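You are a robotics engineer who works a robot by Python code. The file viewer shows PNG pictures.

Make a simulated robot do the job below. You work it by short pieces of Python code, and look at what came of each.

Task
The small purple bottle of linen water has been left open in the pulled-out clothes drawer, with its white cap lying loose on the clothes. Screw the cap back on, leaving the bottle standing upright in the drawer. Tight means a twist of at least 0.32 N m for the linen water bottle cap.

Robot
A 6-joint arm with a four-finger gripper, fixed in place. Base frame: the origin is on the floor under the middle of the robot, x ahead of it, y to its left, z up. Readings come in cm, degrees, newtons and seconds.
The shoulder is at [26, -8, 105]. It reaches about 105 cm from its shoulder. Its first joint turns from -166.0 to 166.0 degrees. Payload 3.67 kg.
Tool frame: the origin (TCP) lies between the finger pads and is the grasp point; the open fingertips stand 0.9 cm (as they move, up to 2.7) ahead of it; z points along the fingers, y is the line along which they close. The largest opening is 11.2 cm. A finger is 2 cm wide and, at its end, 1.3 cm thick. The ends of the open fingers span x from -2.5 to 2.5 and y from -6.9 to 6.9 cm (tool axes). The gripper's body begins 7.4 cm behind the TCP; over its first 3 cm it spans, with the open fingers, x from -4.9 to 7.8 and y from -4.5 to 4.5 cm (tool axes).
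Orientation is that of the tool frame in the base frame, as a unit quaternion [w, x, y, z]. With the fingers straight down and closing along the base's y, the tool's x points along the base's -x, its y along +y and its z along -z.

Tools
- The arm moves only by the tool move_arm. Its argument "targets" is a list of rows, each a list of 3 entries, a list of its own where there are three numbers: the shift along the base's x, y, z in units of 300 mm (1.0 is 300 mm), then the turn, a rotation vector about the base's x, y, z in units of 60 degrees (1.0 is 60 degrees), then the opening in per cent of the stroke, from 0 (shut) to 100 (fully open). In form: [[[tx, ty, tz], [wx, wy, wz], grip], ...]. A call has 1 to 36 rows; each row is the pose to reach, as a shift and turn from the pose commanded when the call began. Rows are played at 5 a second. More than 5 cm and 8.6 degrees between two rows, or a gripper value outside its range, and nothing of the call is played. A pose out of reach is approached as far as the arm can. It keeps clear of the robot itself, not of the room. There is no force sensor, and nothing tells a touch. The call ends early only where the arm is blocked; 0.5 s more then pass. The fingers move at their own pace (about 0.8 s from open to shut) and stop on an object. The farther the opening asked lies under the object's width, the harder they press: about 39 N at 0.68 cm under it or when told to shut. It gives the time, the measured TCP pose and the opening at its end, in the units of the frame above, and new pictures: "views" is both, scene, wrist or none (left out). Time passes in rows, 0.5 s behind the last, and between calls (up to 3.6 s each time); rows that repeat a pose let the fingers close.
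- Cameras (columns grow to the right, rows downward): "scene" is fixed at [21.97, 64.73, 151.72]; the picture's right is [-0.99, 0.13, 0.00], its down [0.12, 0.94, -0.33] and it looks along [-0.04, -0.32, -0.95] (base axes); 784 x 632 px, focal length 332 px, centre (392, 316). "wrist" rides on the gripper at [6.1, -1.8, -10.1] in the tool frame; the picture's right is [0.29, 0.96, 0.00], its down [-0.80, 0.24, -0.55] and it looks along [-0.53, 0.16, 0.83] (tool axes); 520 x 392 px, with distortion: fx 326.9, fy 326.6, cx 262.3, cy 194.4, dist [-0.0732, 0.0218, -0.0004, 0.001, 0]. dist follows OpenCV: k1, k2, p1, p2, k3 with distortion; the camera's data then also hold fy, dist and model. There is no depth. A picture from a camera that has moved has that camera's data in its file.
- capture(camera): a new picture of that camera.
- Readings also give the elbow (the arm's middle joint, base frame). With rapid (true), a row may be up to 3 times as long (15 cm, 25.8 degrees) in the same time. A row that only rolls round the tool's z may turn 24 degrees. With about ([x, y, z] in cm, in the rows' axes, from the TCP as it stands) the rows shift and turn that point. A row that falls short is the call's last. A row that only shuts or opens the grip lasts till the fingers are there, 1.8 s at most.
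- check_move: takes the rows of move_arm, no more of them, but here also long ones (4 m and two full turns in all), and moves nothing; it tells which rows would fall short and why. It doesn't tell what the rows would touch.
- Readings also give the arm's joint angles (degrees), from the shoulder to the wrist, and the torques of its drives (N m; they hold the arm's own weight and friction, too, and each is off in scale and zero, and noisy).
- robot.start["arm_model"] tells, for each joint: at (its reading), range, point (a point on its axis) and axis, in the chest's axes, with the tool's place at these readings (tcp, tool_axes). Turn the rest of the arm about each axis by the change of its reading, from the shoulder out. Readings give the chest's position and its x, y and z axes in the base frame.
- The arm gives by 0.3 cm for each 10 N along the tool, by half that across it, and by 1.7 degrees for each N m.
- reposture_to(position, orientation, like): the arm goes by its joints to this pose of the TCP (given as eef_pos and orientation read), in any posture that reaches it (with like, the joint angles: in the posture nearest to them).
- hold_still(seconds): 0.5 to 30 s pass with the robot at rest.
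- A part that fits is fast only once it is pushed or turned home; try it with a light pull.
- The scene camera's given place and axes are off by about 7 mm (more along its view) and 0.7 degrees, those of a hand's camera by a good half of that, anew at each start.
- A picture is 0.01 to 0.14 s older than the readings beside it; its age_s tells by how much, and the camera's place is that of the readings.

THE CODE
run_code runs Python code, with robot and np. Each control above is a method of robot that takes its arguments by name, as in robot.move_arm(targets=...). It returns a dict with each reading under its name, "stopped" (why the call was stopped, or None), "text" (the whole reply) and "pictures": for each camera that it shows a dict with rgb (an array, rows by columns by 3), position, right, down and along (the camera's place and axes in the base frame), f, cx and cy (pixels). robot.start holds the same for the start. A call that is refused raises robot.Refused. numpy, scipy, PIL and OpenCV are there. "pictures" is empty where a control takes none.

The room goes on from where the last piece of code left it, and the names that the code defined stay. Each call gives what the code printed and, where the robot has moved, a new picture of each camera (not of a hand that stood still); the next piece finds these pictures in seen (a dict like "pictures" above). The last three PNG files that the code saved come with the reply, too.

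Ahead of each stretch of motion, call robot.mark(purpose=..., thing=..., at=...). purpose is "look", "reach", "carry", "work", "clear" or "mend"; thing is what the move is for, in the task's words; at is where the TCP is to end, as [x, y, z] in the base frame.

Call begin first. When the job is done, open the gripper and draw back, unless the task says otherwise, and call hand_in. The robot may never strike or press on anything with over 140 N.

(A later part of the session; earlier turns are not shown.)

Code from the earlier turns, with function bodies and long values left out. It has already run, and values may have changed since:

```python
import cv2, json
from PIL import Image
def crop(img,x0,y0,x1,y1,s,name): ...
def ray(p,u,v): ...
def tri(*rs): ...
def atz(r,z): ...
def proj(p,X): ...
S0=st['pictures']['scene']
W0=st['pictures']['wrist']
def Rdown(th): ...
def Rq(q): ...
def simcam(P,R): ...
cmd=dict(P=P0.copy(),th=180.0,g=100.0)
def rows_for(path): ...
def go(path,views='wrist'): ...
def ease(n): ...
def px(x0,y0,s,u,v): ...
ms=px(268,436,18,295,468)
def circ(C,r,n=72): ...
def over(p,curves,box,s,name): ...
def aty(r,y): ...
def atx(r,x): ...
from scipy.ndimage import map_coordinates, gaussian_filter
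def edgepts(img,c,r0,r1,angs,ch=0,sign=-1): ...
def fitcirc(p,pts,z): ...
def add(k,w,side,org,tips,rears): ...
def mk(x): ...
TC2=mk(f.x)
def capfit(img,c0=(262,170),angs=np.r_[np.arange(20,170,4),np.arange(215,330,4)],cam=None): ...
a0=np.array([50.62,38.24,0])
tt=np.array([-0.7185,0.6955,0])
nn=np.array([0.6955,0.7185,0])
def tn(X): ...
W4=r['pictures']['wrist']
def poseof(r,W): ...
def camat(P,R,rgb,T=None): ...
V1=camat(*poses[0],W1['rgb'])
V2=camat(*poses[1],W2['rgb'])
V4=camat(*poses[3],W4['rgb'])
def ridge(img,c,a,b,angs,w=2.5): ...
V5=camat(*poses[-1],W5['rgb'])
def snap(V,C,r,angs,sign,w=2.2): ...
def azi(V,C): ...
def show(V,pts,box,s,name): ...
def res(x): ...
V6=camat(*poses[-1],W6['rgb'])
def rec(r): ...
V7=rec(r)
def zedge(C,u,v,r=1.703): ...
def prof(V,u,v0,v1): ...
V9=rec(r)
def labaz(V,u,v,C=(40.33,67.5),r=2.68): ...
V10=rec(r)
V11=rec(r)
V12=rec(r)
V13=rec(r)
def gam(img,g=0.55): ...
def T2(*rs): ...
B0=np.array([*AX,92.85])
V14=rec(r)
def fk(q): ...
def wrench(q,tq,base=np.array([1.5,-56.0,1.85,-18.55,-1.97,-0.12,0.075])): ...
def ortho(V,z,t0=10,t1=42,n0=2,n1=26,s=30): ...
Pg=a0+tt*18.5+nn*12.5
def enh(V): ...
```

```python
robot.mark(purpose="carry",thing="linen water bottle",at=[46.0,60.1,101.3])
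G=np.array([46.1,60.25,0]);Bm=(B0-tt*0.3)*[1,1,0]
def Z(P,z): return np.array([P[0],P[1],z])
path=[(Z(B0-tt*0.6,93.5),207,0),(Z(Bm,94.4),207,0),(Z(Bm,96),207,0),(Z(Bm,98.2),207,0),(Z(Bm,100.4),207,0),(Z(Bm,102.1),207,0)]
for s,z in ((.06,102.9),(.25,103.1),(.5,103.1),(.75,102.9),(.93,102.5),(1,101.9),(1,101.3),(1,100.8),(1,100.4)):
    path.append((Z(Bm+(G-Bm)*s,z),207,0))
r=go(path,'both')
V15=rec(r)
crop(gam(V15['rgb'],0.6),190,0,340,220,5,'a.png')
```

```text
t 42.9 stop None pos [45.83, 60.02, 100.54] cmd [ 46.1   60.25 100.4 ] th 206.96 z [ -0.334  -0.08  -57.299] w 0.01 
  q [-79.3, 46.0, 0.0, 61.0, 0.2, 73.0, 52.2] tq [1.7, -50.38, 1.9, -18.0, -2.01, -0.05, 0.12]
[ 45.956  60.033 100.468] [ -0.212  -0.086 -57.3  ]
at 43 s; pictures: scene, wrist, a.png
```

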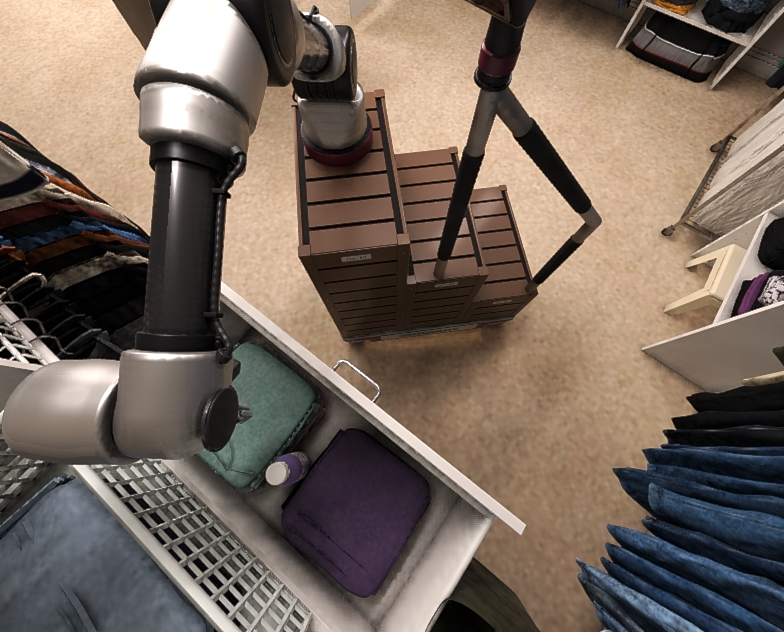

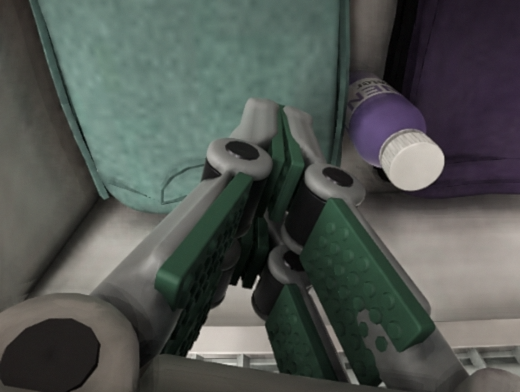

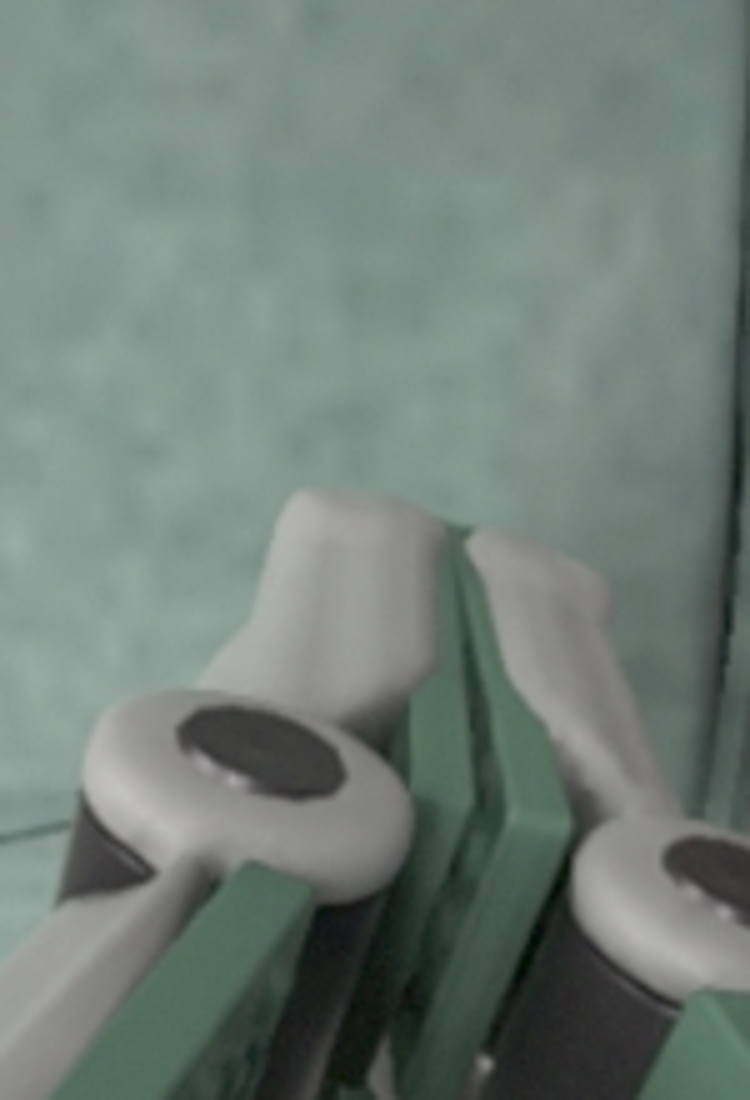

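```python
print(r['text'])
S15=r['pictures']['scene']
crop(gam(S15['rgb'],0.7),230,400,350,520,8,'a.png')
crop(gam(V15['rgb'],0.7),320,50,470,210,6,'b.png')
a=S0['rgb'][320:620,150:450].astype(float).mean(2);b=S15['rgb'][320:620,150:450].astype(float).mean(2)
im=np.clip(np.stack([a,b,b],2)*1.6,0,255).astype(np.uint8);Image.fromarray(im).resize((1050,1050),Image.BICUBIC).save('c.png')
```

```text
time_s: 42.9
eef_pos: [45.83, 60.02, 100.54]
orientation: [-0.003, -0.233, 0.972, 0.0]
gripper_width: 0.01
joint angles: [-79.3, 46.0, 0.0, 61.0, 0.2, 73.0, 52.2]
joint torques: [1.7, -50.38, 1.9, -18.0, -2.01, -0.05, 0.12]
elbow: [32.06, 24.47, 131.56]
joints allow a turn about the tool's z of: [120.0, -220.0]
chest position: [26.09, 0.15, 104.85]
chest axes: [[1.0, -0.0001, -0.0012], [0.0001, 1.0, -0.0016], [0.0012, 0.0016, 1.0]]
at 43 s; pictures: a.png, b.png, c.png
```

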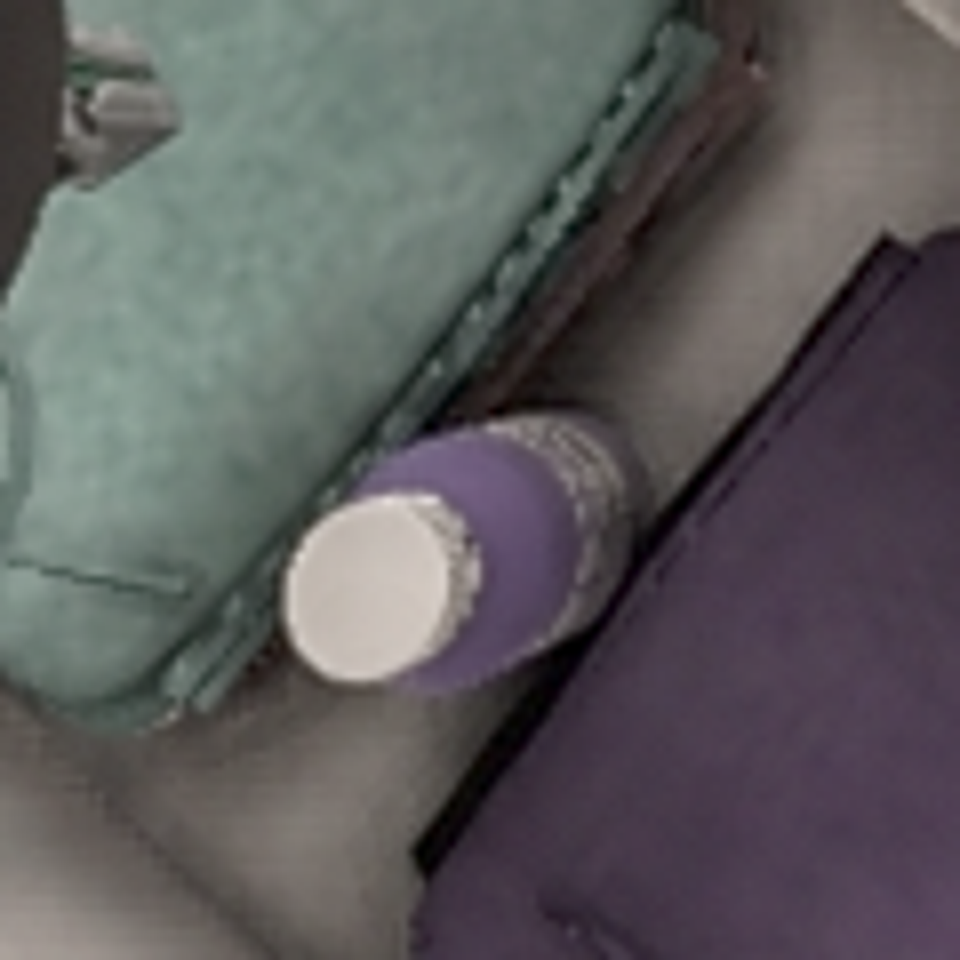

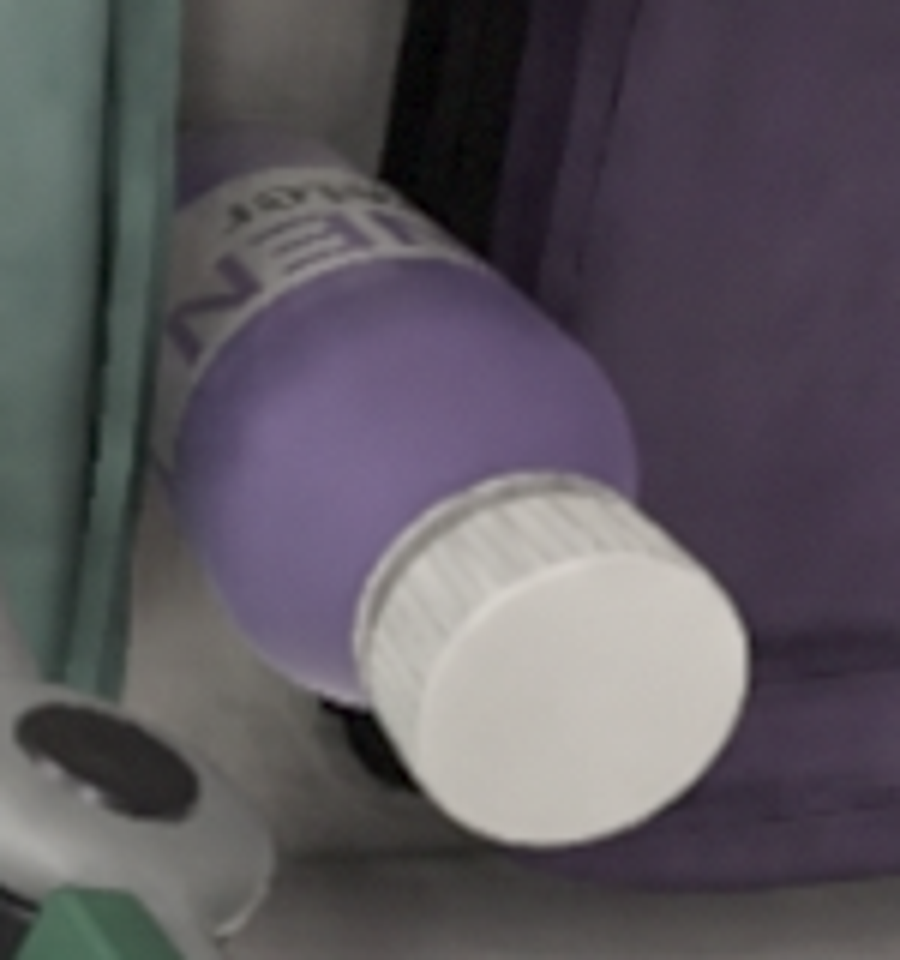

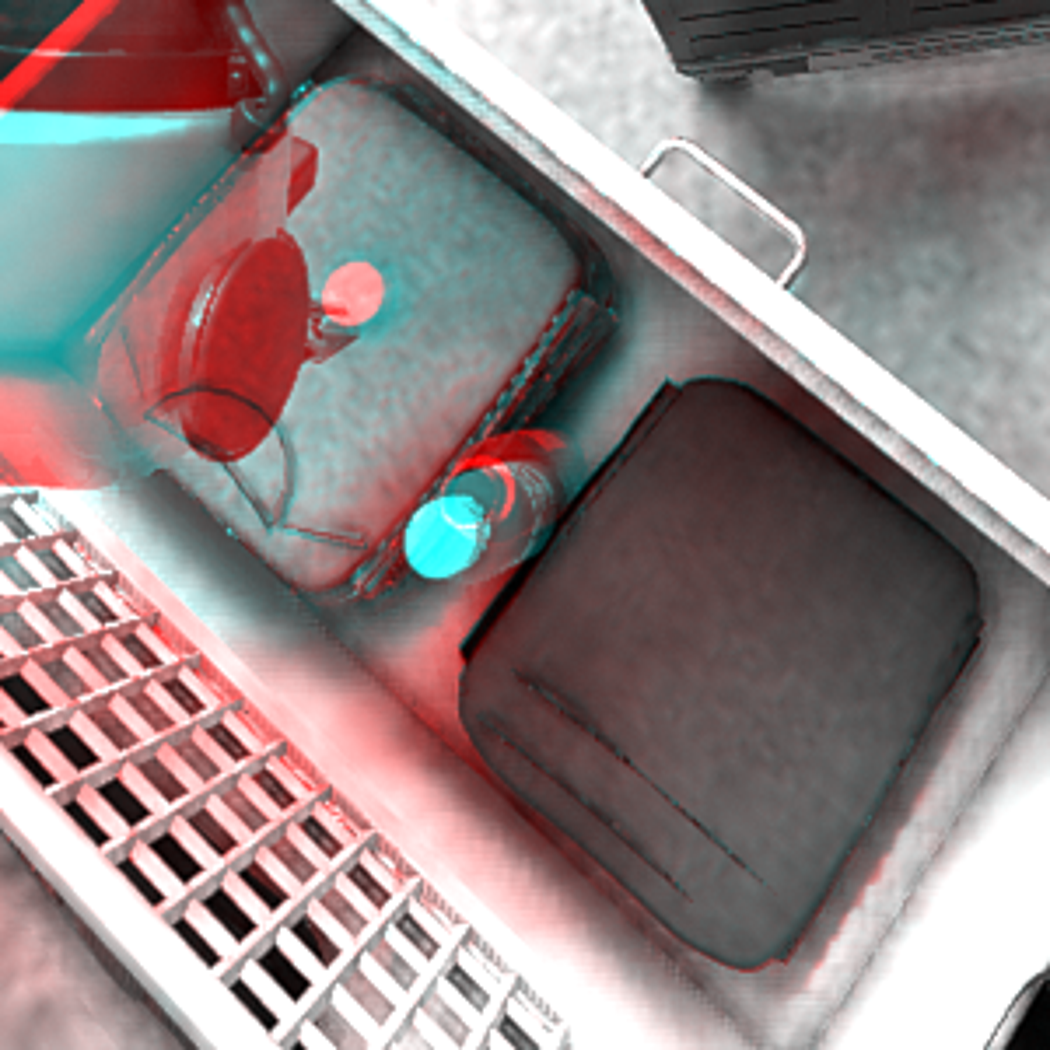

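```python
cc=px(320,50,6,583,698)
ee=[]
for a in np.arange(0,360,5):
    d=np.radians(a+35); rad=1/np.hypot(np.cos(d)/29,np.sin(d)/23)
    ee.append(edgepts(V15['rgb'],cc,rad-3.5,rad+3.5,[a])[0])
ee=np.array(ee)
sel=np.r_[np.arange(0,30),np.arange(60,72)]
for z in (92.8,93.0,93.2,93.4,93.6): print(z,fitcirc(V15,ee,z),fitcirc(V15,ee[sel],z),atz(ray(S15,*px(230,400,8,368,590)),z)+ (np.array([40.386,67.485,0])-atz(ray(S0,*ms),93.065)*[1,1,0]))
x,_=fitcirc(V15,ee,93.25);Cb=np.array([x[0],x[1],0]);print(tn(Cb))
over(dict(V15,rgb=gam(V15['rgb'],.7)),[circ(Cb+[0,0,z],rr) for z,rr in((93.25,1.703),(91.4,1.706),(86.5,2.62),(82.1,2.62),(78.6,2.55))],(320,50,470,210),6,'a.png')
Cs=atz(ray(S15,*px(230,400,8,368,590)),93.25)*[1,1,0]
over(dict(S15,rgb=gam(S15['rgb'],.7)),[circ(Cs+[0,0,z],rr) for z,rr in((93.25,1.703),(91.4,1.706),(86.5,2.62),(82.1,2.62),(78.6,2.55))],(255,440,325,500),14,'b.png')
crop(gam(V14['rgb'],.7),190,70,350,230,6,'c.png')
```

```text
92.8 (array([41.72 , 69.434,  1.737]), np.float64(0.052044678764207035)) (array([41.719, 69.43 ,  1.74 ]), np.float64(0.03167682027312339)) [41.849 69.071 92.8  ]
93.0 (array([41.718, 69.281,  1.718]), np.float64(0.05145625870347898)) (array([41.717, 69.276,  1.72 ]), np.float64(0.03129540901476647)) [41.783 69.058 93.   ]
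93.2 (array([41.715, 69.128,  1.698]), np.float64(0.050867844980608666)) (array([41.714, 69.123,  1.701]), np.float64(0.030914251782134455)) [41.717 69.044 93.2  ]
93.4 (array([41.713, 68.974,  1.679]), np.float64(0.05027943742560061)) (array([41.712, 68.97 ,  1.681]), np.float64(0.03053337503328227)) [41.651 69.031 93.4  ]
93.6 (array([41.711, 68.821,  1.659]), np.float64(0.04969103628883157)) (array([41.71 , 68.817,  1.662]), np.float64(0.030152781680978104)) [41.585 69.017 93.6  ]
[27.854 15.971  0.   ]
at 43 s; pictures: a.png, b.png, c.png
```

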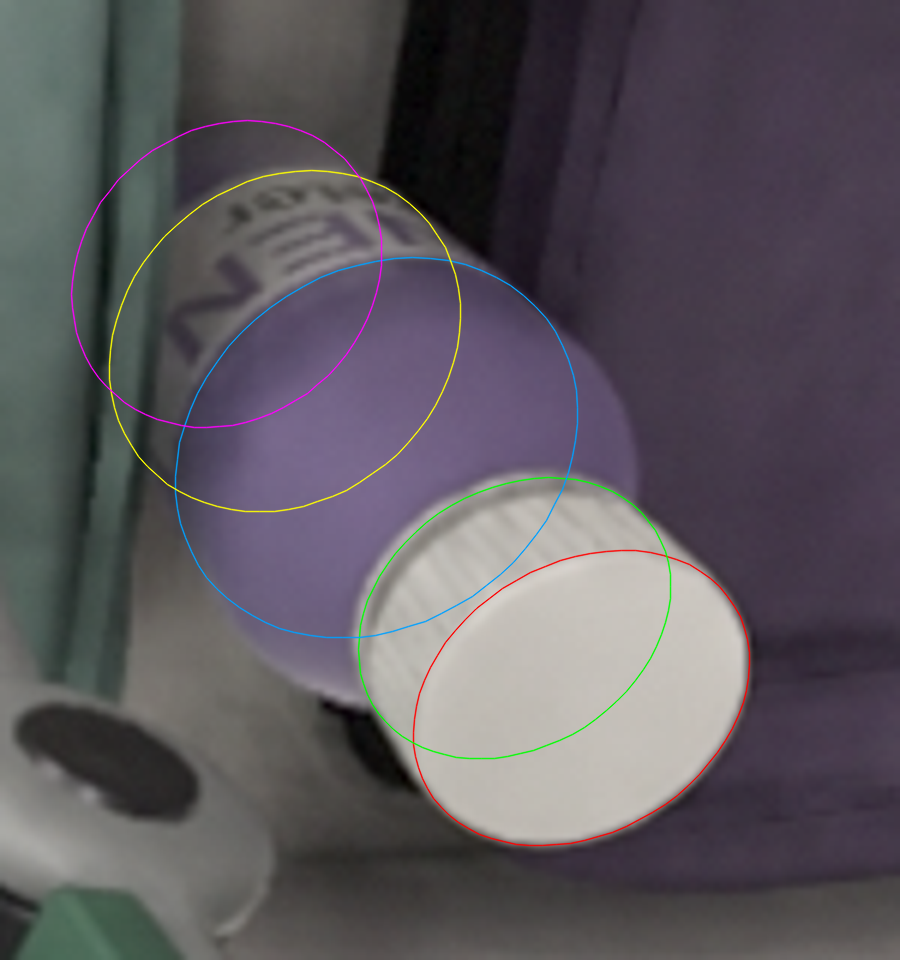

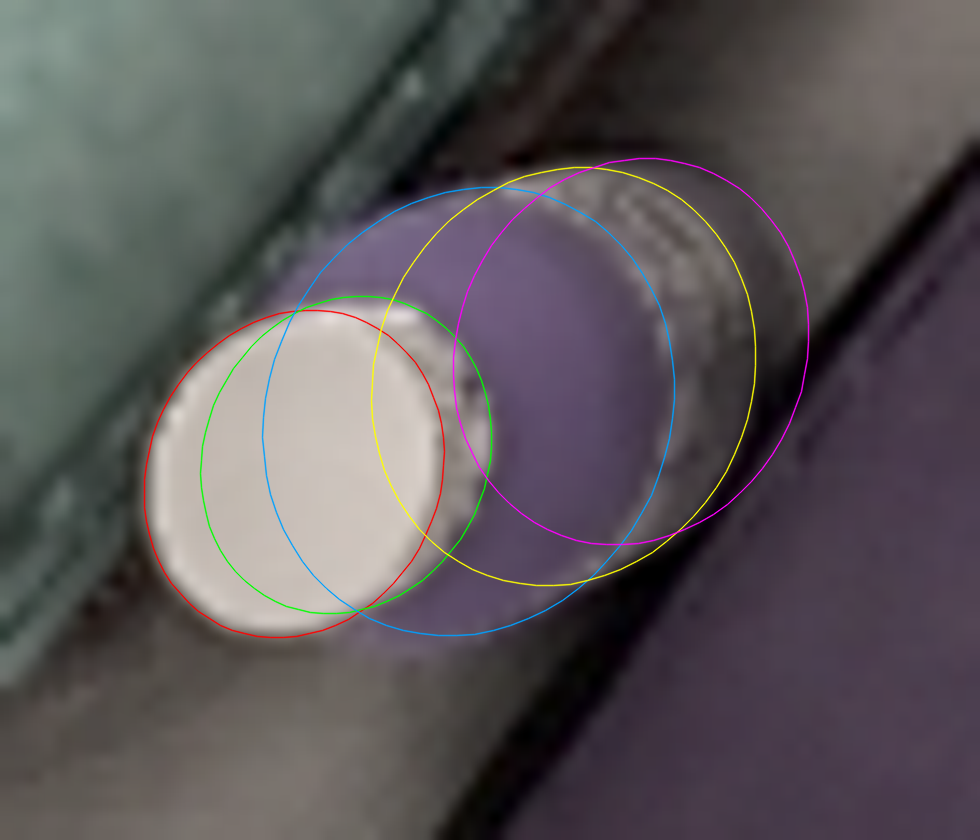

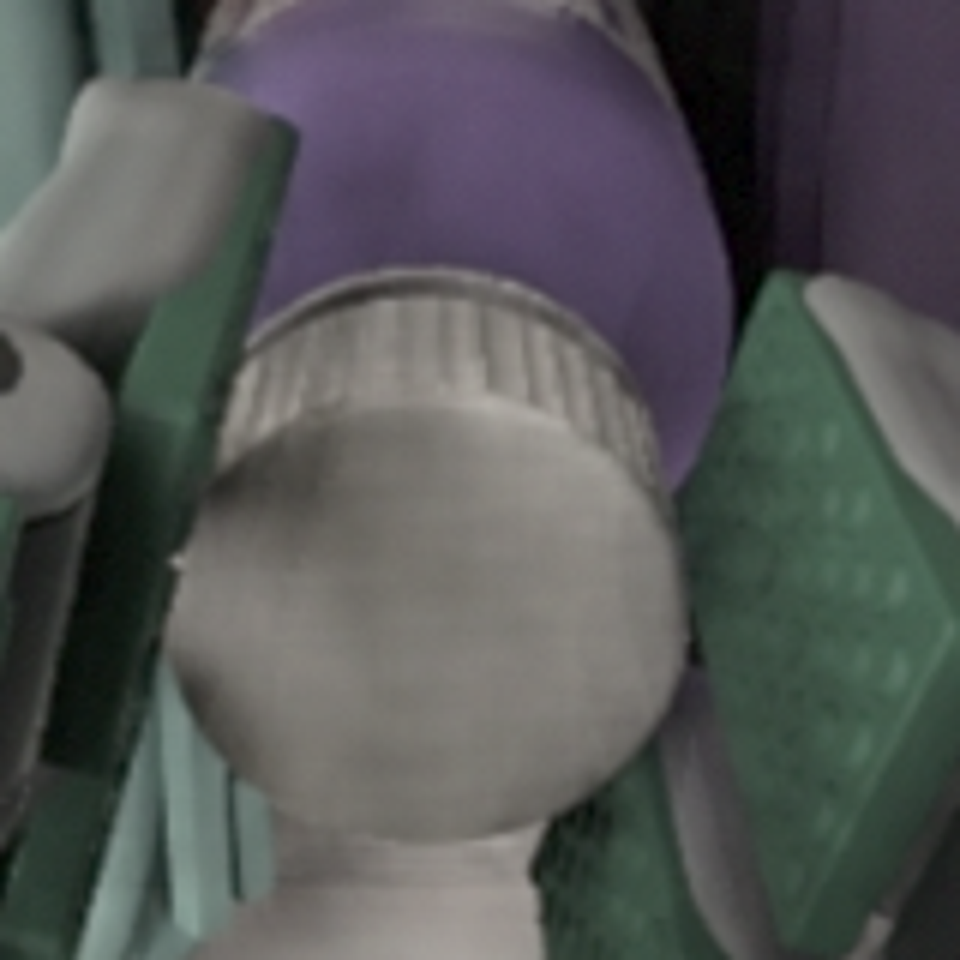

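```python
for nm,p in dict(ltip=(298,132),lrear=(183,428),rtip=(775,272),rrear=(950,632)).items():
    print(nm,atx(ray(TC2,*px(190,70,6,*p)),2.457))
for V in (dict(rgb=W4['rgb']),V6,V7,V9,V11,V13,V14):
    pass
pads=[np.array([[2.457,s*1.585,1.8],[2.457,s*1.763,-2.53],[.526,s*1.763,-2.53],[.526,s*1.585,1.8],[2.457,s*1.585,1.8]]) for s in(-1,1)]
pads+=[p*[-1,1,1] for p in pads]
over(dict(TC2,rgb=gam(V14['rgb'],.6)),pads,(170,70,380,310),4,'a.png')
a=V14['rgb'].astype(float).mean(2);b=W4['rgb'].astype(float).mean(2)
im=np.clip(np.stack([a,b,b],2)*1.7,0,255).astype(np.uint8);crop(im,120,70,460,392,3,'b.png')
crop(gam(V15['rgb'],.7),140,80,440,392,3,'c.png')
print(capfit(V13['rgb'],(262,172))[:2],capfit(V14['rgb'],(262,172))[:2])
```

```text
ltip [ 2.457 -1.568  1.735]
lrear [ 2.457 -1.775 -2.729]
rtip [2.457 1.54  1.832]
rrear [ 2.457  1.671 -2.642]
(array([-0.059, -0.064,  0.641]), np.float64(0.10936279311885802)) (array([-0.061, -0.055,  0.642]), np.float64(0.09930297083834609))
at 43 s; pictures: a.png, b.png, c.png
```

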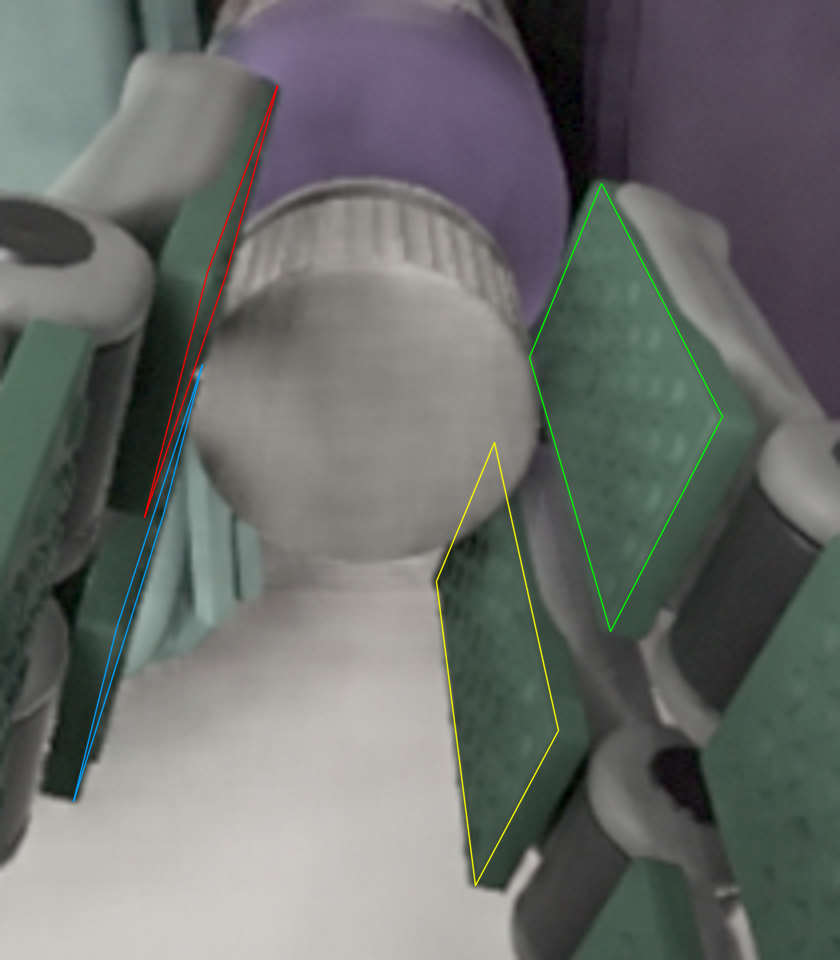

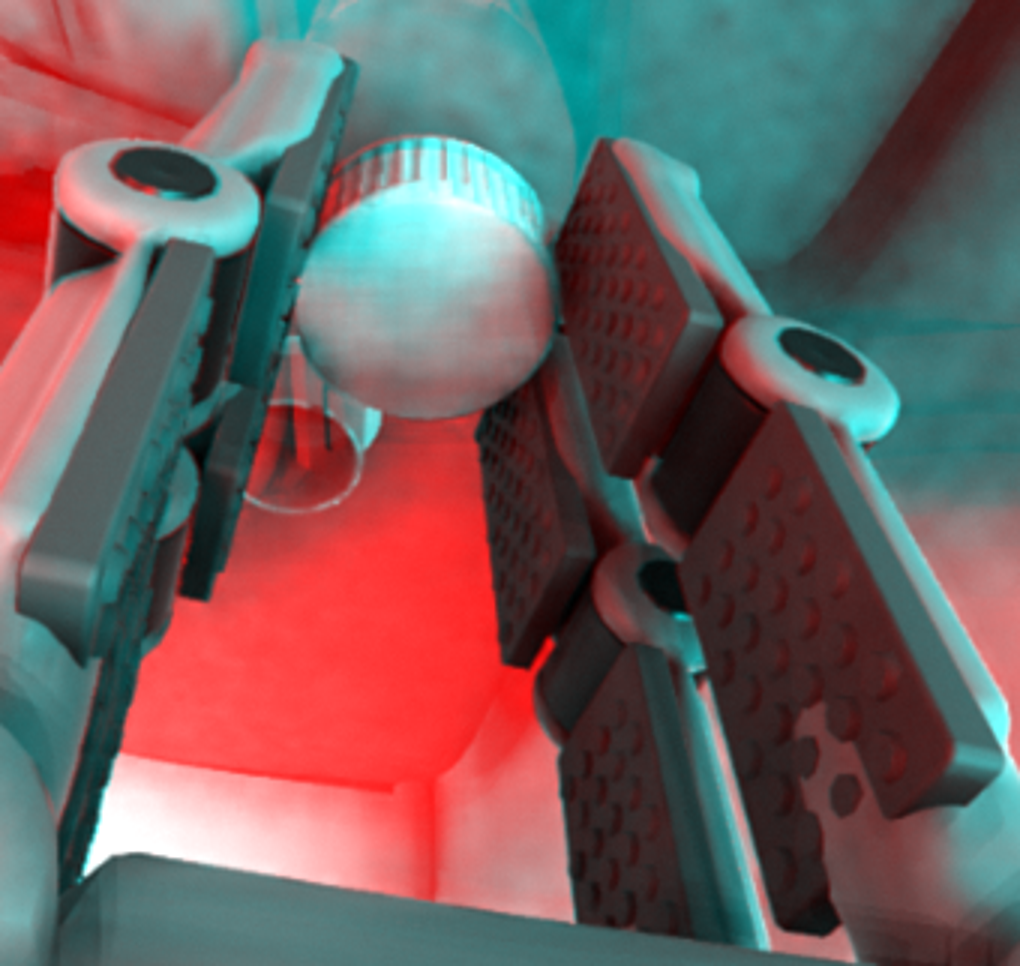

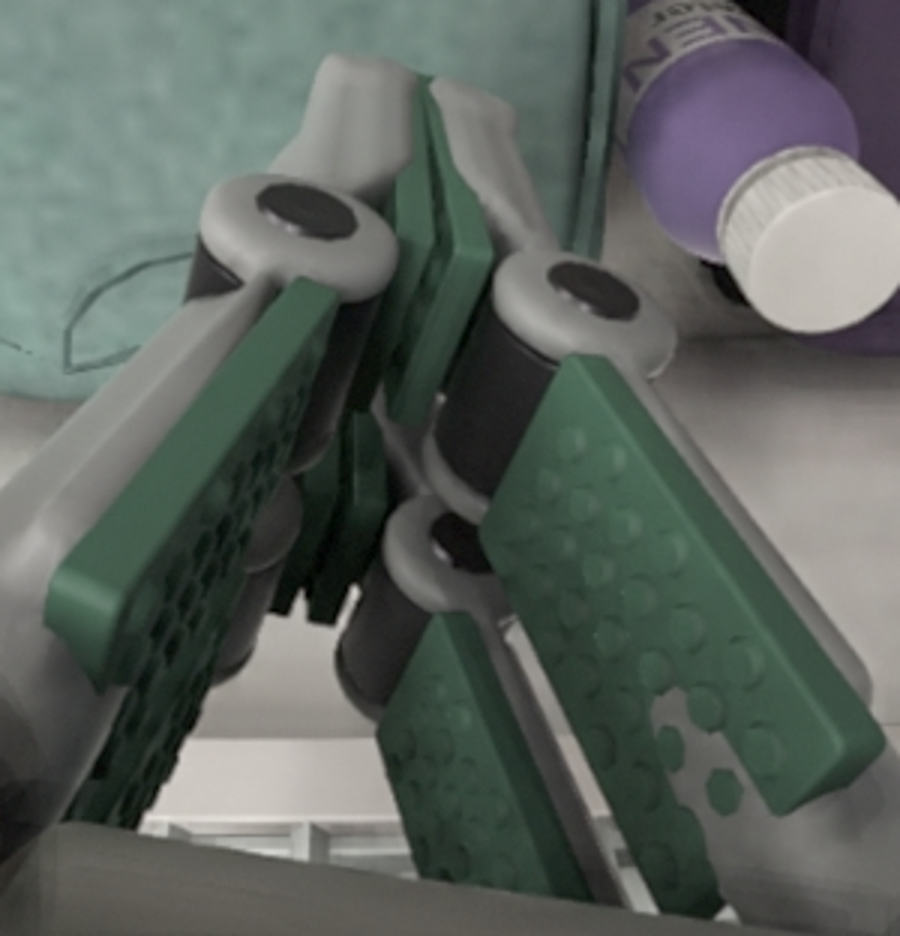

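```python
for z in (99,99.5,100,101.2): print(z,tn(atz(ray(V15,*px(140,80,3,400,738)),z)),tn(atz(ray(V15,*px(140,80,3,400,820)),z)),tn(atz(ray(W0,*px(270,310,6,775,197)),z)),tn(atz(ray(S0,200,487),z)))
Pst=np.array([41.2,37.05,109.15])
def tool0(X): return Rdown(180).T@(X-Pst)
for nm,p in dict(bl=(440,640),br=(650,615),tl=(285,480),tr=(530,460),con1=(245,460),con2=(250,410),flL=(215,362),flR=(555,310),cam=(830,310)).items():
    rr=ray(S0,*px(100,120,5,*p))
    print(nm,[tool0(aty(rr,Pst[1]+y)).round(1) for y in(0,2,3,4)])
print('label gap now',labaz(V15,*px(320,50,6,385,235),C=Cb[:2]),'before',labaz(V14,*px(190,0,7,495,425),C=(40.72,67.25)))
```

```text
99 [18.824 23.076 99.   ] [18.779 25.99  99.   ] [ 6.055 23.111 99.   ] [21.588 21.515 99.   ]
99.5 [18.821 22.352 99.5  ] [18.778 25.141 99.5  ] [ 6.127 22.219 99.5  ] [21.753 21.302 99.5  ]
100 [ 18.818  21.628 100.   ] [ 18.777  24.291 100.   ] [  6.199  21.327 100.   ] [ 21.919  21.09  100.   ]
101.2 [ 18.811  19.89  101.2  ] [ 18.775  22.251 101.2  ] [  6.373  19.185 101.2  ] [ 22.315  20.58  101.2  ]
bl [array([-6. ,  0. , -1.8]), array([-4.2,  2. , -4.7]), array([-3.2,  3. , -6.2]), array([-2.3,  4. , -7.7])]
br [array([-0.1,  0. , -1.9]), array([ 1.3,  2. , -4.8]), array([ 2. ,  3. , -6.3]), array([ 2.7,  4. , -7.8])]
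tl [array([-5.5,  0. , -9. ]), array([ -3.7,   2. , -11.4]), array([ -2.8,   3. , -12.7]), array([ -1.9,   4. , -13.9])]
tr [array([ 0.2, -0. , -8.8]), array([  1.5,   2. , -11.2]), array([  2.2,   3. , -12.5]), array([  2.9,   4. , -13.7])]
con1 [array([-5.9,  0. , -9.8]), array([ -4. ,   2. , -12.2]), array([ -3.1,   3. , -13.4]), array([ -2.2,   4. , -14.6])]
con2 [array([ -4.7,   0. , -11.4]), array([ -2.9,   2. , -13.7]), array([ -2.1,   3. , -14.8]), array([ -1.2,   4. , -15.9])]
flL [array([ -4.4,   0. , -13. ]), array([ -2.7,   2. , -15.1]), array([ -1.8,   3. , -16.2]), array([ -1. ,   4. , -17.3])]
flR [array([  3.1,  -0. , -13.5]), array([  4.3,   2. , -15.6]), array([  4.9,   3. , -16.6]), array([  5.5,   4. , -17.7])]
cam [array([  8.7,  -0. , -12.6]), array([  9.5,   2. , -14.8]), array([  9.8,   3. , -15.9]), array([ 10.2,   4. , -17. ])]
label gap now (np.float64(227.0), np.float64(85.7)) before (np.float64(225.8), np.float64(86.4))
at 43 s; pictures: none, as the robot has not moved
```

```python
print('knuckle',atx(ray(TC2,457,217),2.5),atx(ray(TC2,87,123),2.5))
robot.mark(purpose="mend",thing="linen water bottle",at=[41.71,69.09,93.65])
A=cmd['P'].copy();Bn=np.array([41.85,69.25,93.55]);a_=tn(A);b_=tn(Bn)
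def TN(t,n,z): return a0+tt*t+nn*n+np.array([0,0,z])
path=[]
for s in ease(11):
    path.append((TN(a_[0]+(b_[0]-a_[0])*s,a_[1]+(b_[1]-0.35-a_[1])*s**2,a_[2]+(96.2-a_[2])*s**1.5),207-71*s,min(44,44*s*2)))
for dn,z in((-.25,95.4),(-.15,94.6),(-.05,93.95),(0,93.55)): path.append((TN(b_[0],b_[1]+dn,z),136,44))
print(np.abs(np.diff([p[1] for p in path])).max())
r=go(path,'wrist')
V16=rec(r)
crop(gam(V16['rgb'],.7),150,30,390,260,4,'a.png')
```

```text
knuckle [ 2.5    4.664 -3.401] [ 2.5   -4.559 -3.682]
8.27944948597434
t 46.3 stop None pos [41.57, 68.99, 93.64] cmd [41.85  69.249 93.55 ] th 135.95 z [ -0.063   0.149 -57.3  ] w 4.97 
  q [-83.6, 65.5, 0.0, 32.6, 0.0, 81.7, 127.6] tq [1.89, -57.67, 2.48, -17.84, -2.06, -0.15, 0.02]
[41.641 68.96  93.663] [  0.023   0.127 -57.3  ]
at 46 s; pictures: scene, wrist, a.png
```

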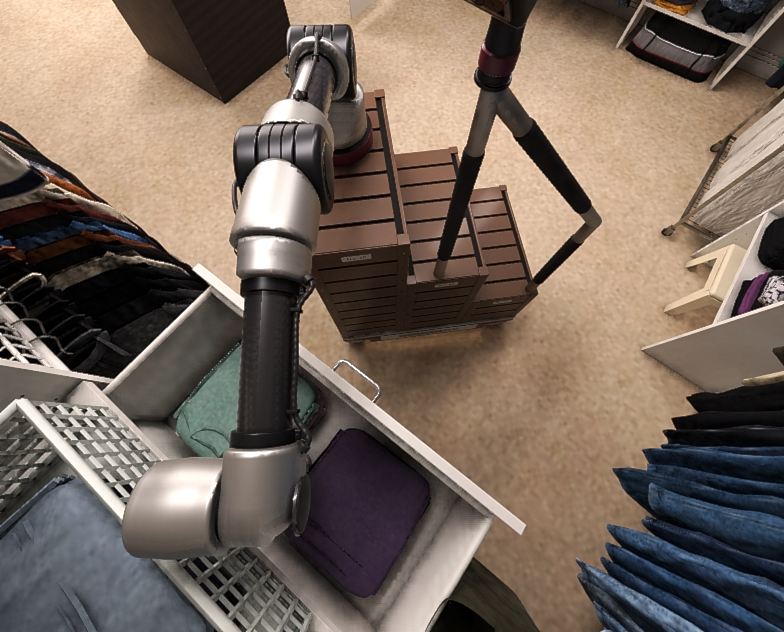

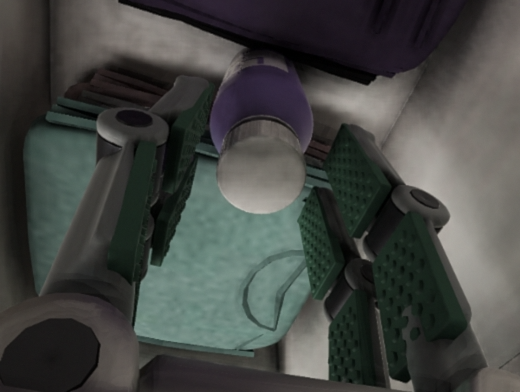

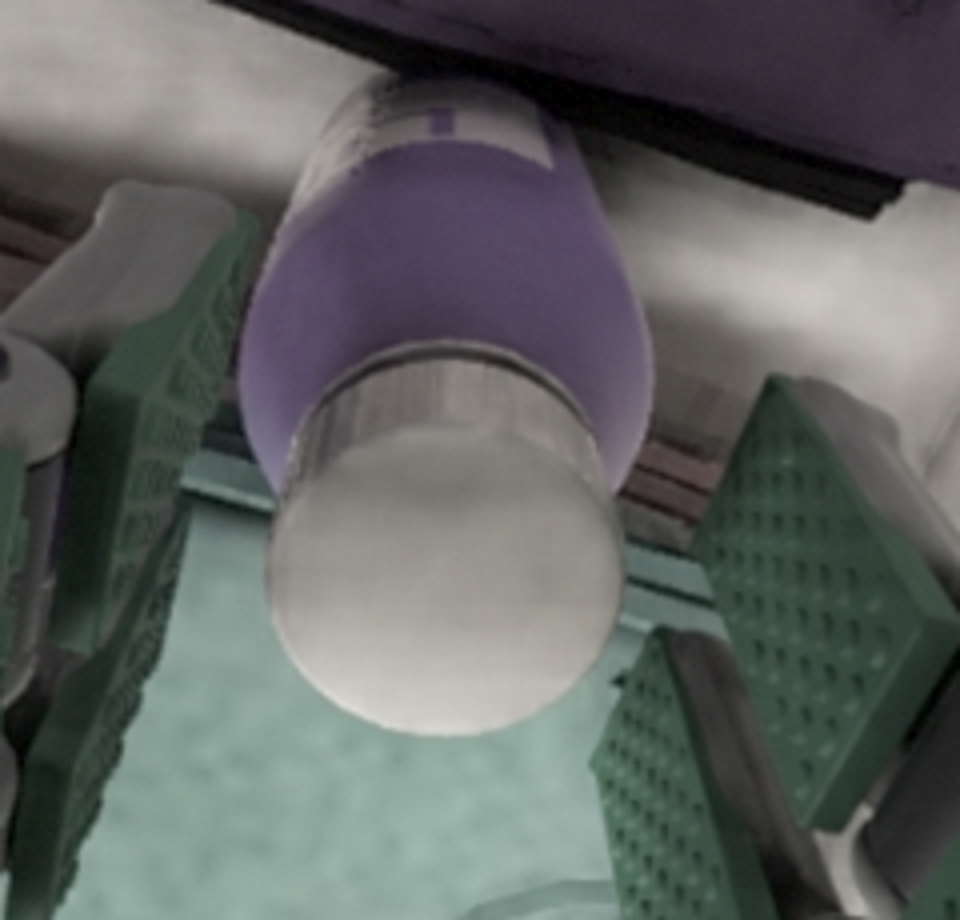

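```python
print(capfit(V16['rgb'],(261.3,174.5),np.r_[np.arange(-10,190,4)])[:2])
print(prof(V16,261,108,145))
for z in (0.3,0.45,0.6,0.75):
    C=atz(ray(TC2,261.3,174.3),z); 
    x,_=fitcirc(TC2,capfit(V16['rgb'],(261.3,174.5),np.r_[np.arange(-10,190,4)])[2],z);print(z,x)
over(dict(TC2,rgb=gam(V16['rgb'],.7)),[circ([0.0,0.0,0.45],1.703),circ([0,0,2.0],1.703)],(200,100,330,225),7,'a.png')
```

```text
(array([-0.329,  0.082,  0.879]), np.float64(0.013636374526861077))
[ 31  31  31  30  29  29  38  60  52  32  25  38  78  88  87  88  89  90
  90  91  91  92  93  93  93  92  91  89  91  98 104 104 102  99  97  94
  92]
0.3 [-0.    -0.015  1.613]
0.45 [-0.086  0.01   1.636]
0.6 [-0.171  0.035  1.659]
0.75 [-0.256  0.06   1.683]
at 46 s; pictures: a.png
```

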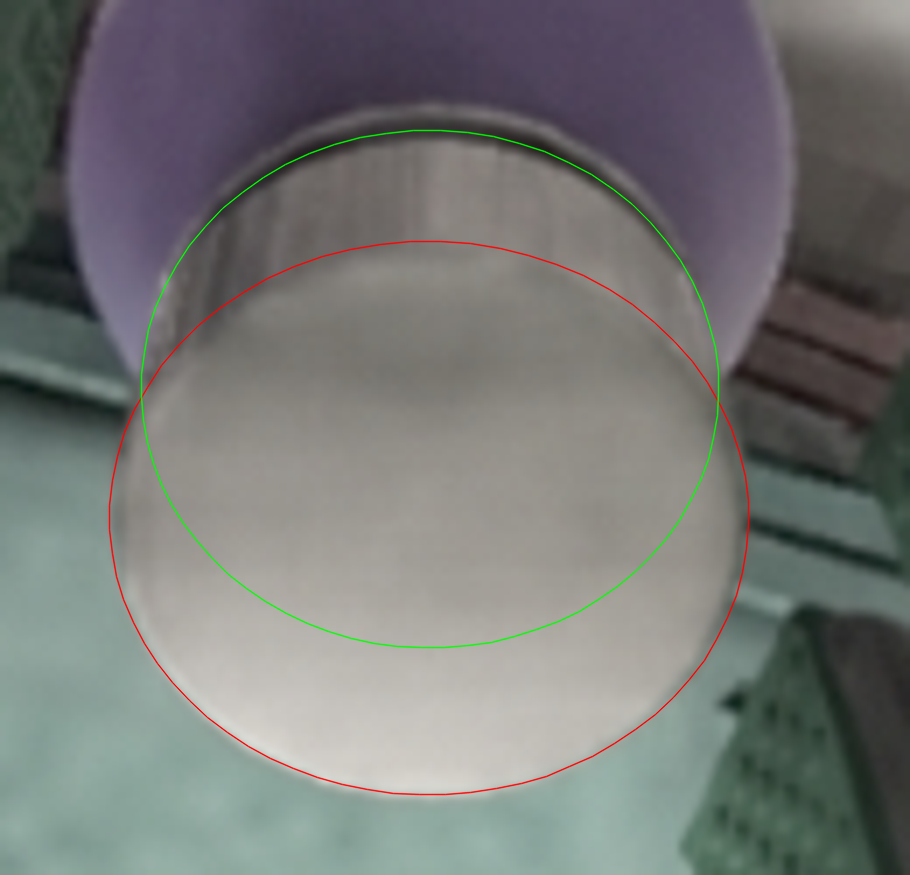

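```python
robot.mark(purpose="mend",thing="linen water bottle",at=list(map(float,TN(27.7,13.7,95.1))))
b_=tn(cmd['P']);print(b_)
tg=b_[0]-0.08
path=[(TN(tg,b_[1],93.5),136,44),(TN(tg,b_[1],93.5),136,0)]
for dn,z in((0,93.8),(-.2,94.2),(-.7,94.6),(-1.4,94.85),(-2.0,95.0),(-2.3,95.0)): path.append((TN(tg,b_[1]+dn,z),136,0))
r=go(path,'wrist')
V17=rec(r)
print(prof(V17,261,108,145))
print(capfit(V17['rgb'],(261.3,174.5),np.r_[np.arange(20,160,4)])[:2])
crop(gam(V17['rgb'],.7),150,30,390,260,4,'a.png')
```

```text
[27.868 16.181 93.55 ]
t 48.7 stop None pos [40.1, 67.28, 95.09] cmd [40.308 67.539 95.   ] th 136.21 z [ -0.213   0.085 -57.3  ] w 3.23 
  q [-84.6, 59.3, 0.0, 43.1, 0.1, 77.4, 128.5] tq [2.41, -57.55, 1.66, -20.37, -2.04, -0.16, -0.08]
[40.101 67.269 95.159] [ -0.191   0.05  -57.3  ]
[28 28 27 26 25 26 40 61 36 17 15 34 76 77 75 74 74 73 73 75 77 76 75 76
 75 73 72 71 68 64 60 58 59 59 60 61 62]
(array([-0.223,  0.067,  0.728]), np.float64(0.05154111440363891))
at 49 s; pictures: scene, wrist, a.png
```

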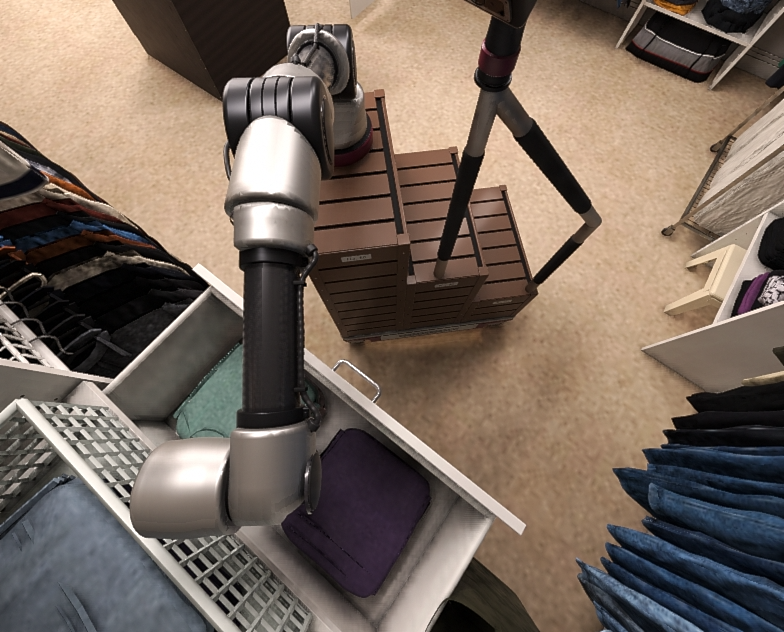

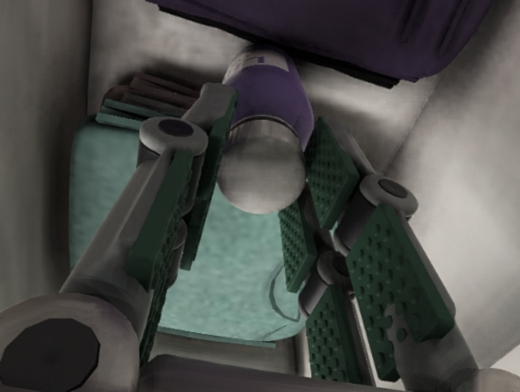

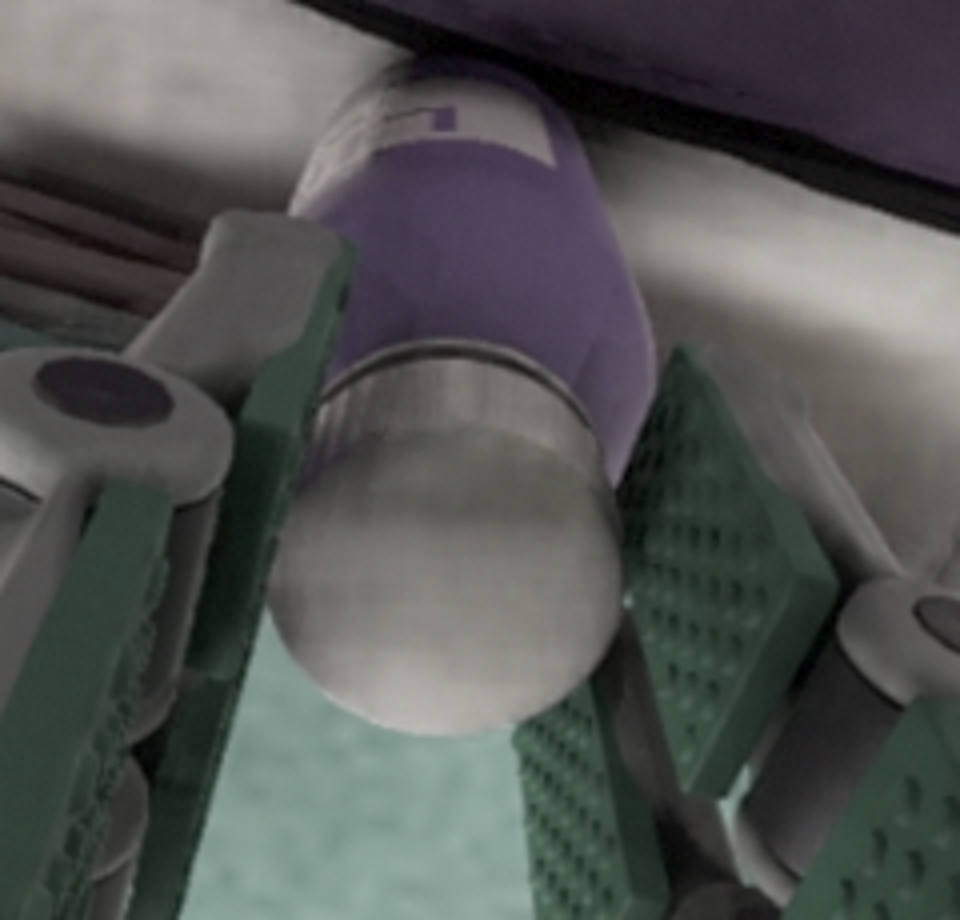

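```python
robot.mark(purpose="carry",thing="linen water bottle",at=[46.0,60.1,101.0])
b_=tn(cmd['P'])
path=[(TN(b_[0],b_[1]-1.0*s,95+8.3*s),136,0) for s in ease(8)]
r=go(path,'wrist')
V18=rec(r)
print(prof(V18,261,108,145))
crop(gam(V18['rgb'],.7),150,30,390,260,4,'a.png')
```

```text
t 50.7 stop None pos [39.42, 66.58, 103.55] cmd [ 39.613  66.82  103.3  ] th 136.21 z [ -0.213   0.085 -57.3  ] w 3.23 
  q [-85.0, 56.4, 0.0, 36.3, 0.1, 87.1, 129.0] tq [1.86, -55.87, 1.99, -20.6, -2.34, -0.03, 0.07]
[ 39.429  66.585 103.446] [ -0.155   0.054 -57.3  ]
[39 39 38 36 34 34 49 70 40 19 15 40 92 94 91 91 91 91 92 93 95 95 95 96
 94 93 90 86 79 74 69 65 67 67 69 70 72]
at 51 s; pictures: scene, wrist, a.png
```

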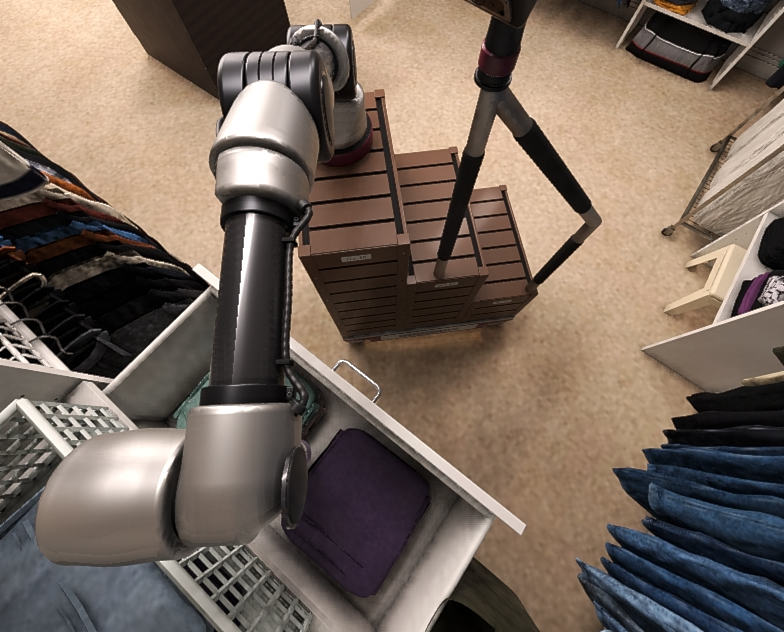

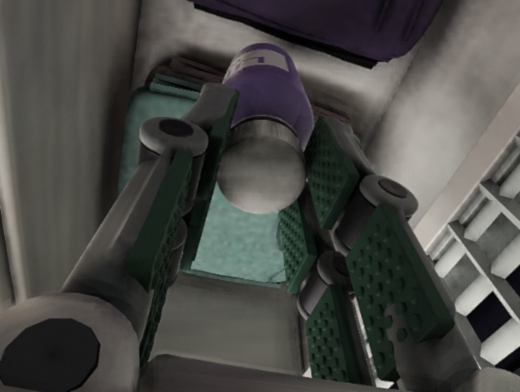

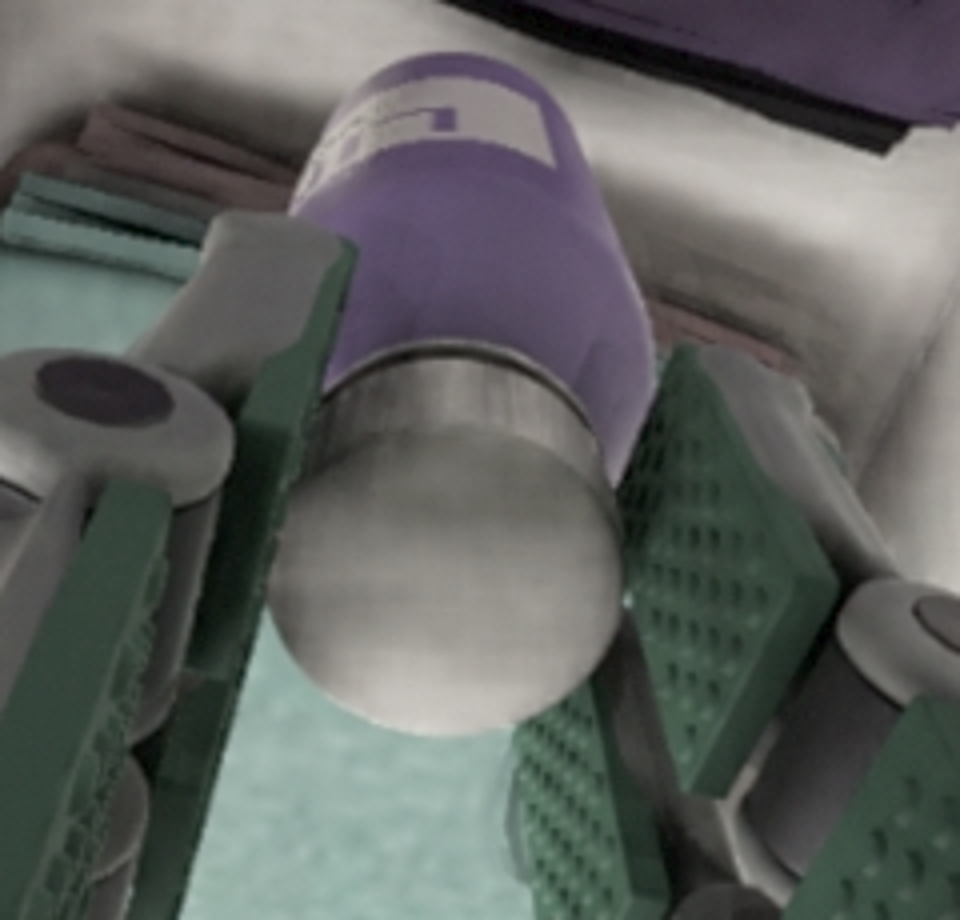

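```python
A=cmd['P'].copy()
path=[(Z(A+(G-A)*s,103.3-0.5*s**4),136+94*s,0) for s in ease(14)]
path+=[(Z(G,z),230,0) for z in (102.1,101.4,100.9,100.5,100.25)]
r=go(path,'both')
V19=rec(r)
print(prof(V19,261,108,145))
crop(gam(V19['rgb'],.7),150,30,390,260,4,'a.png')
```

```text
t 54.7 stop None pos [45.93, 60.13, 101.3] cmd [ 46.1   60.25 100.25] th 229.65 z [ -0.216  -0.352 -57.299] w 3.23 
  q [-79.3, 46.1, 0.0, 59.8, 0.0, 74.3, 29.6] tq [2.13, -32.42, 1.94, -10.36, -0.55, -0.57, -0.12]
[ 46.052  60.04  101.293] [ -0.151  -0.267 -57.299]
[ 91  89  88  86  88  87 112 165 160 140 130 138 180 184 182 182 180 180
 178 177 176 176 176 176 174 175 177 184 187 190 171 156 155 155 152 150
 149]
at 55 s; pictures: scene, wrist, a.png
```

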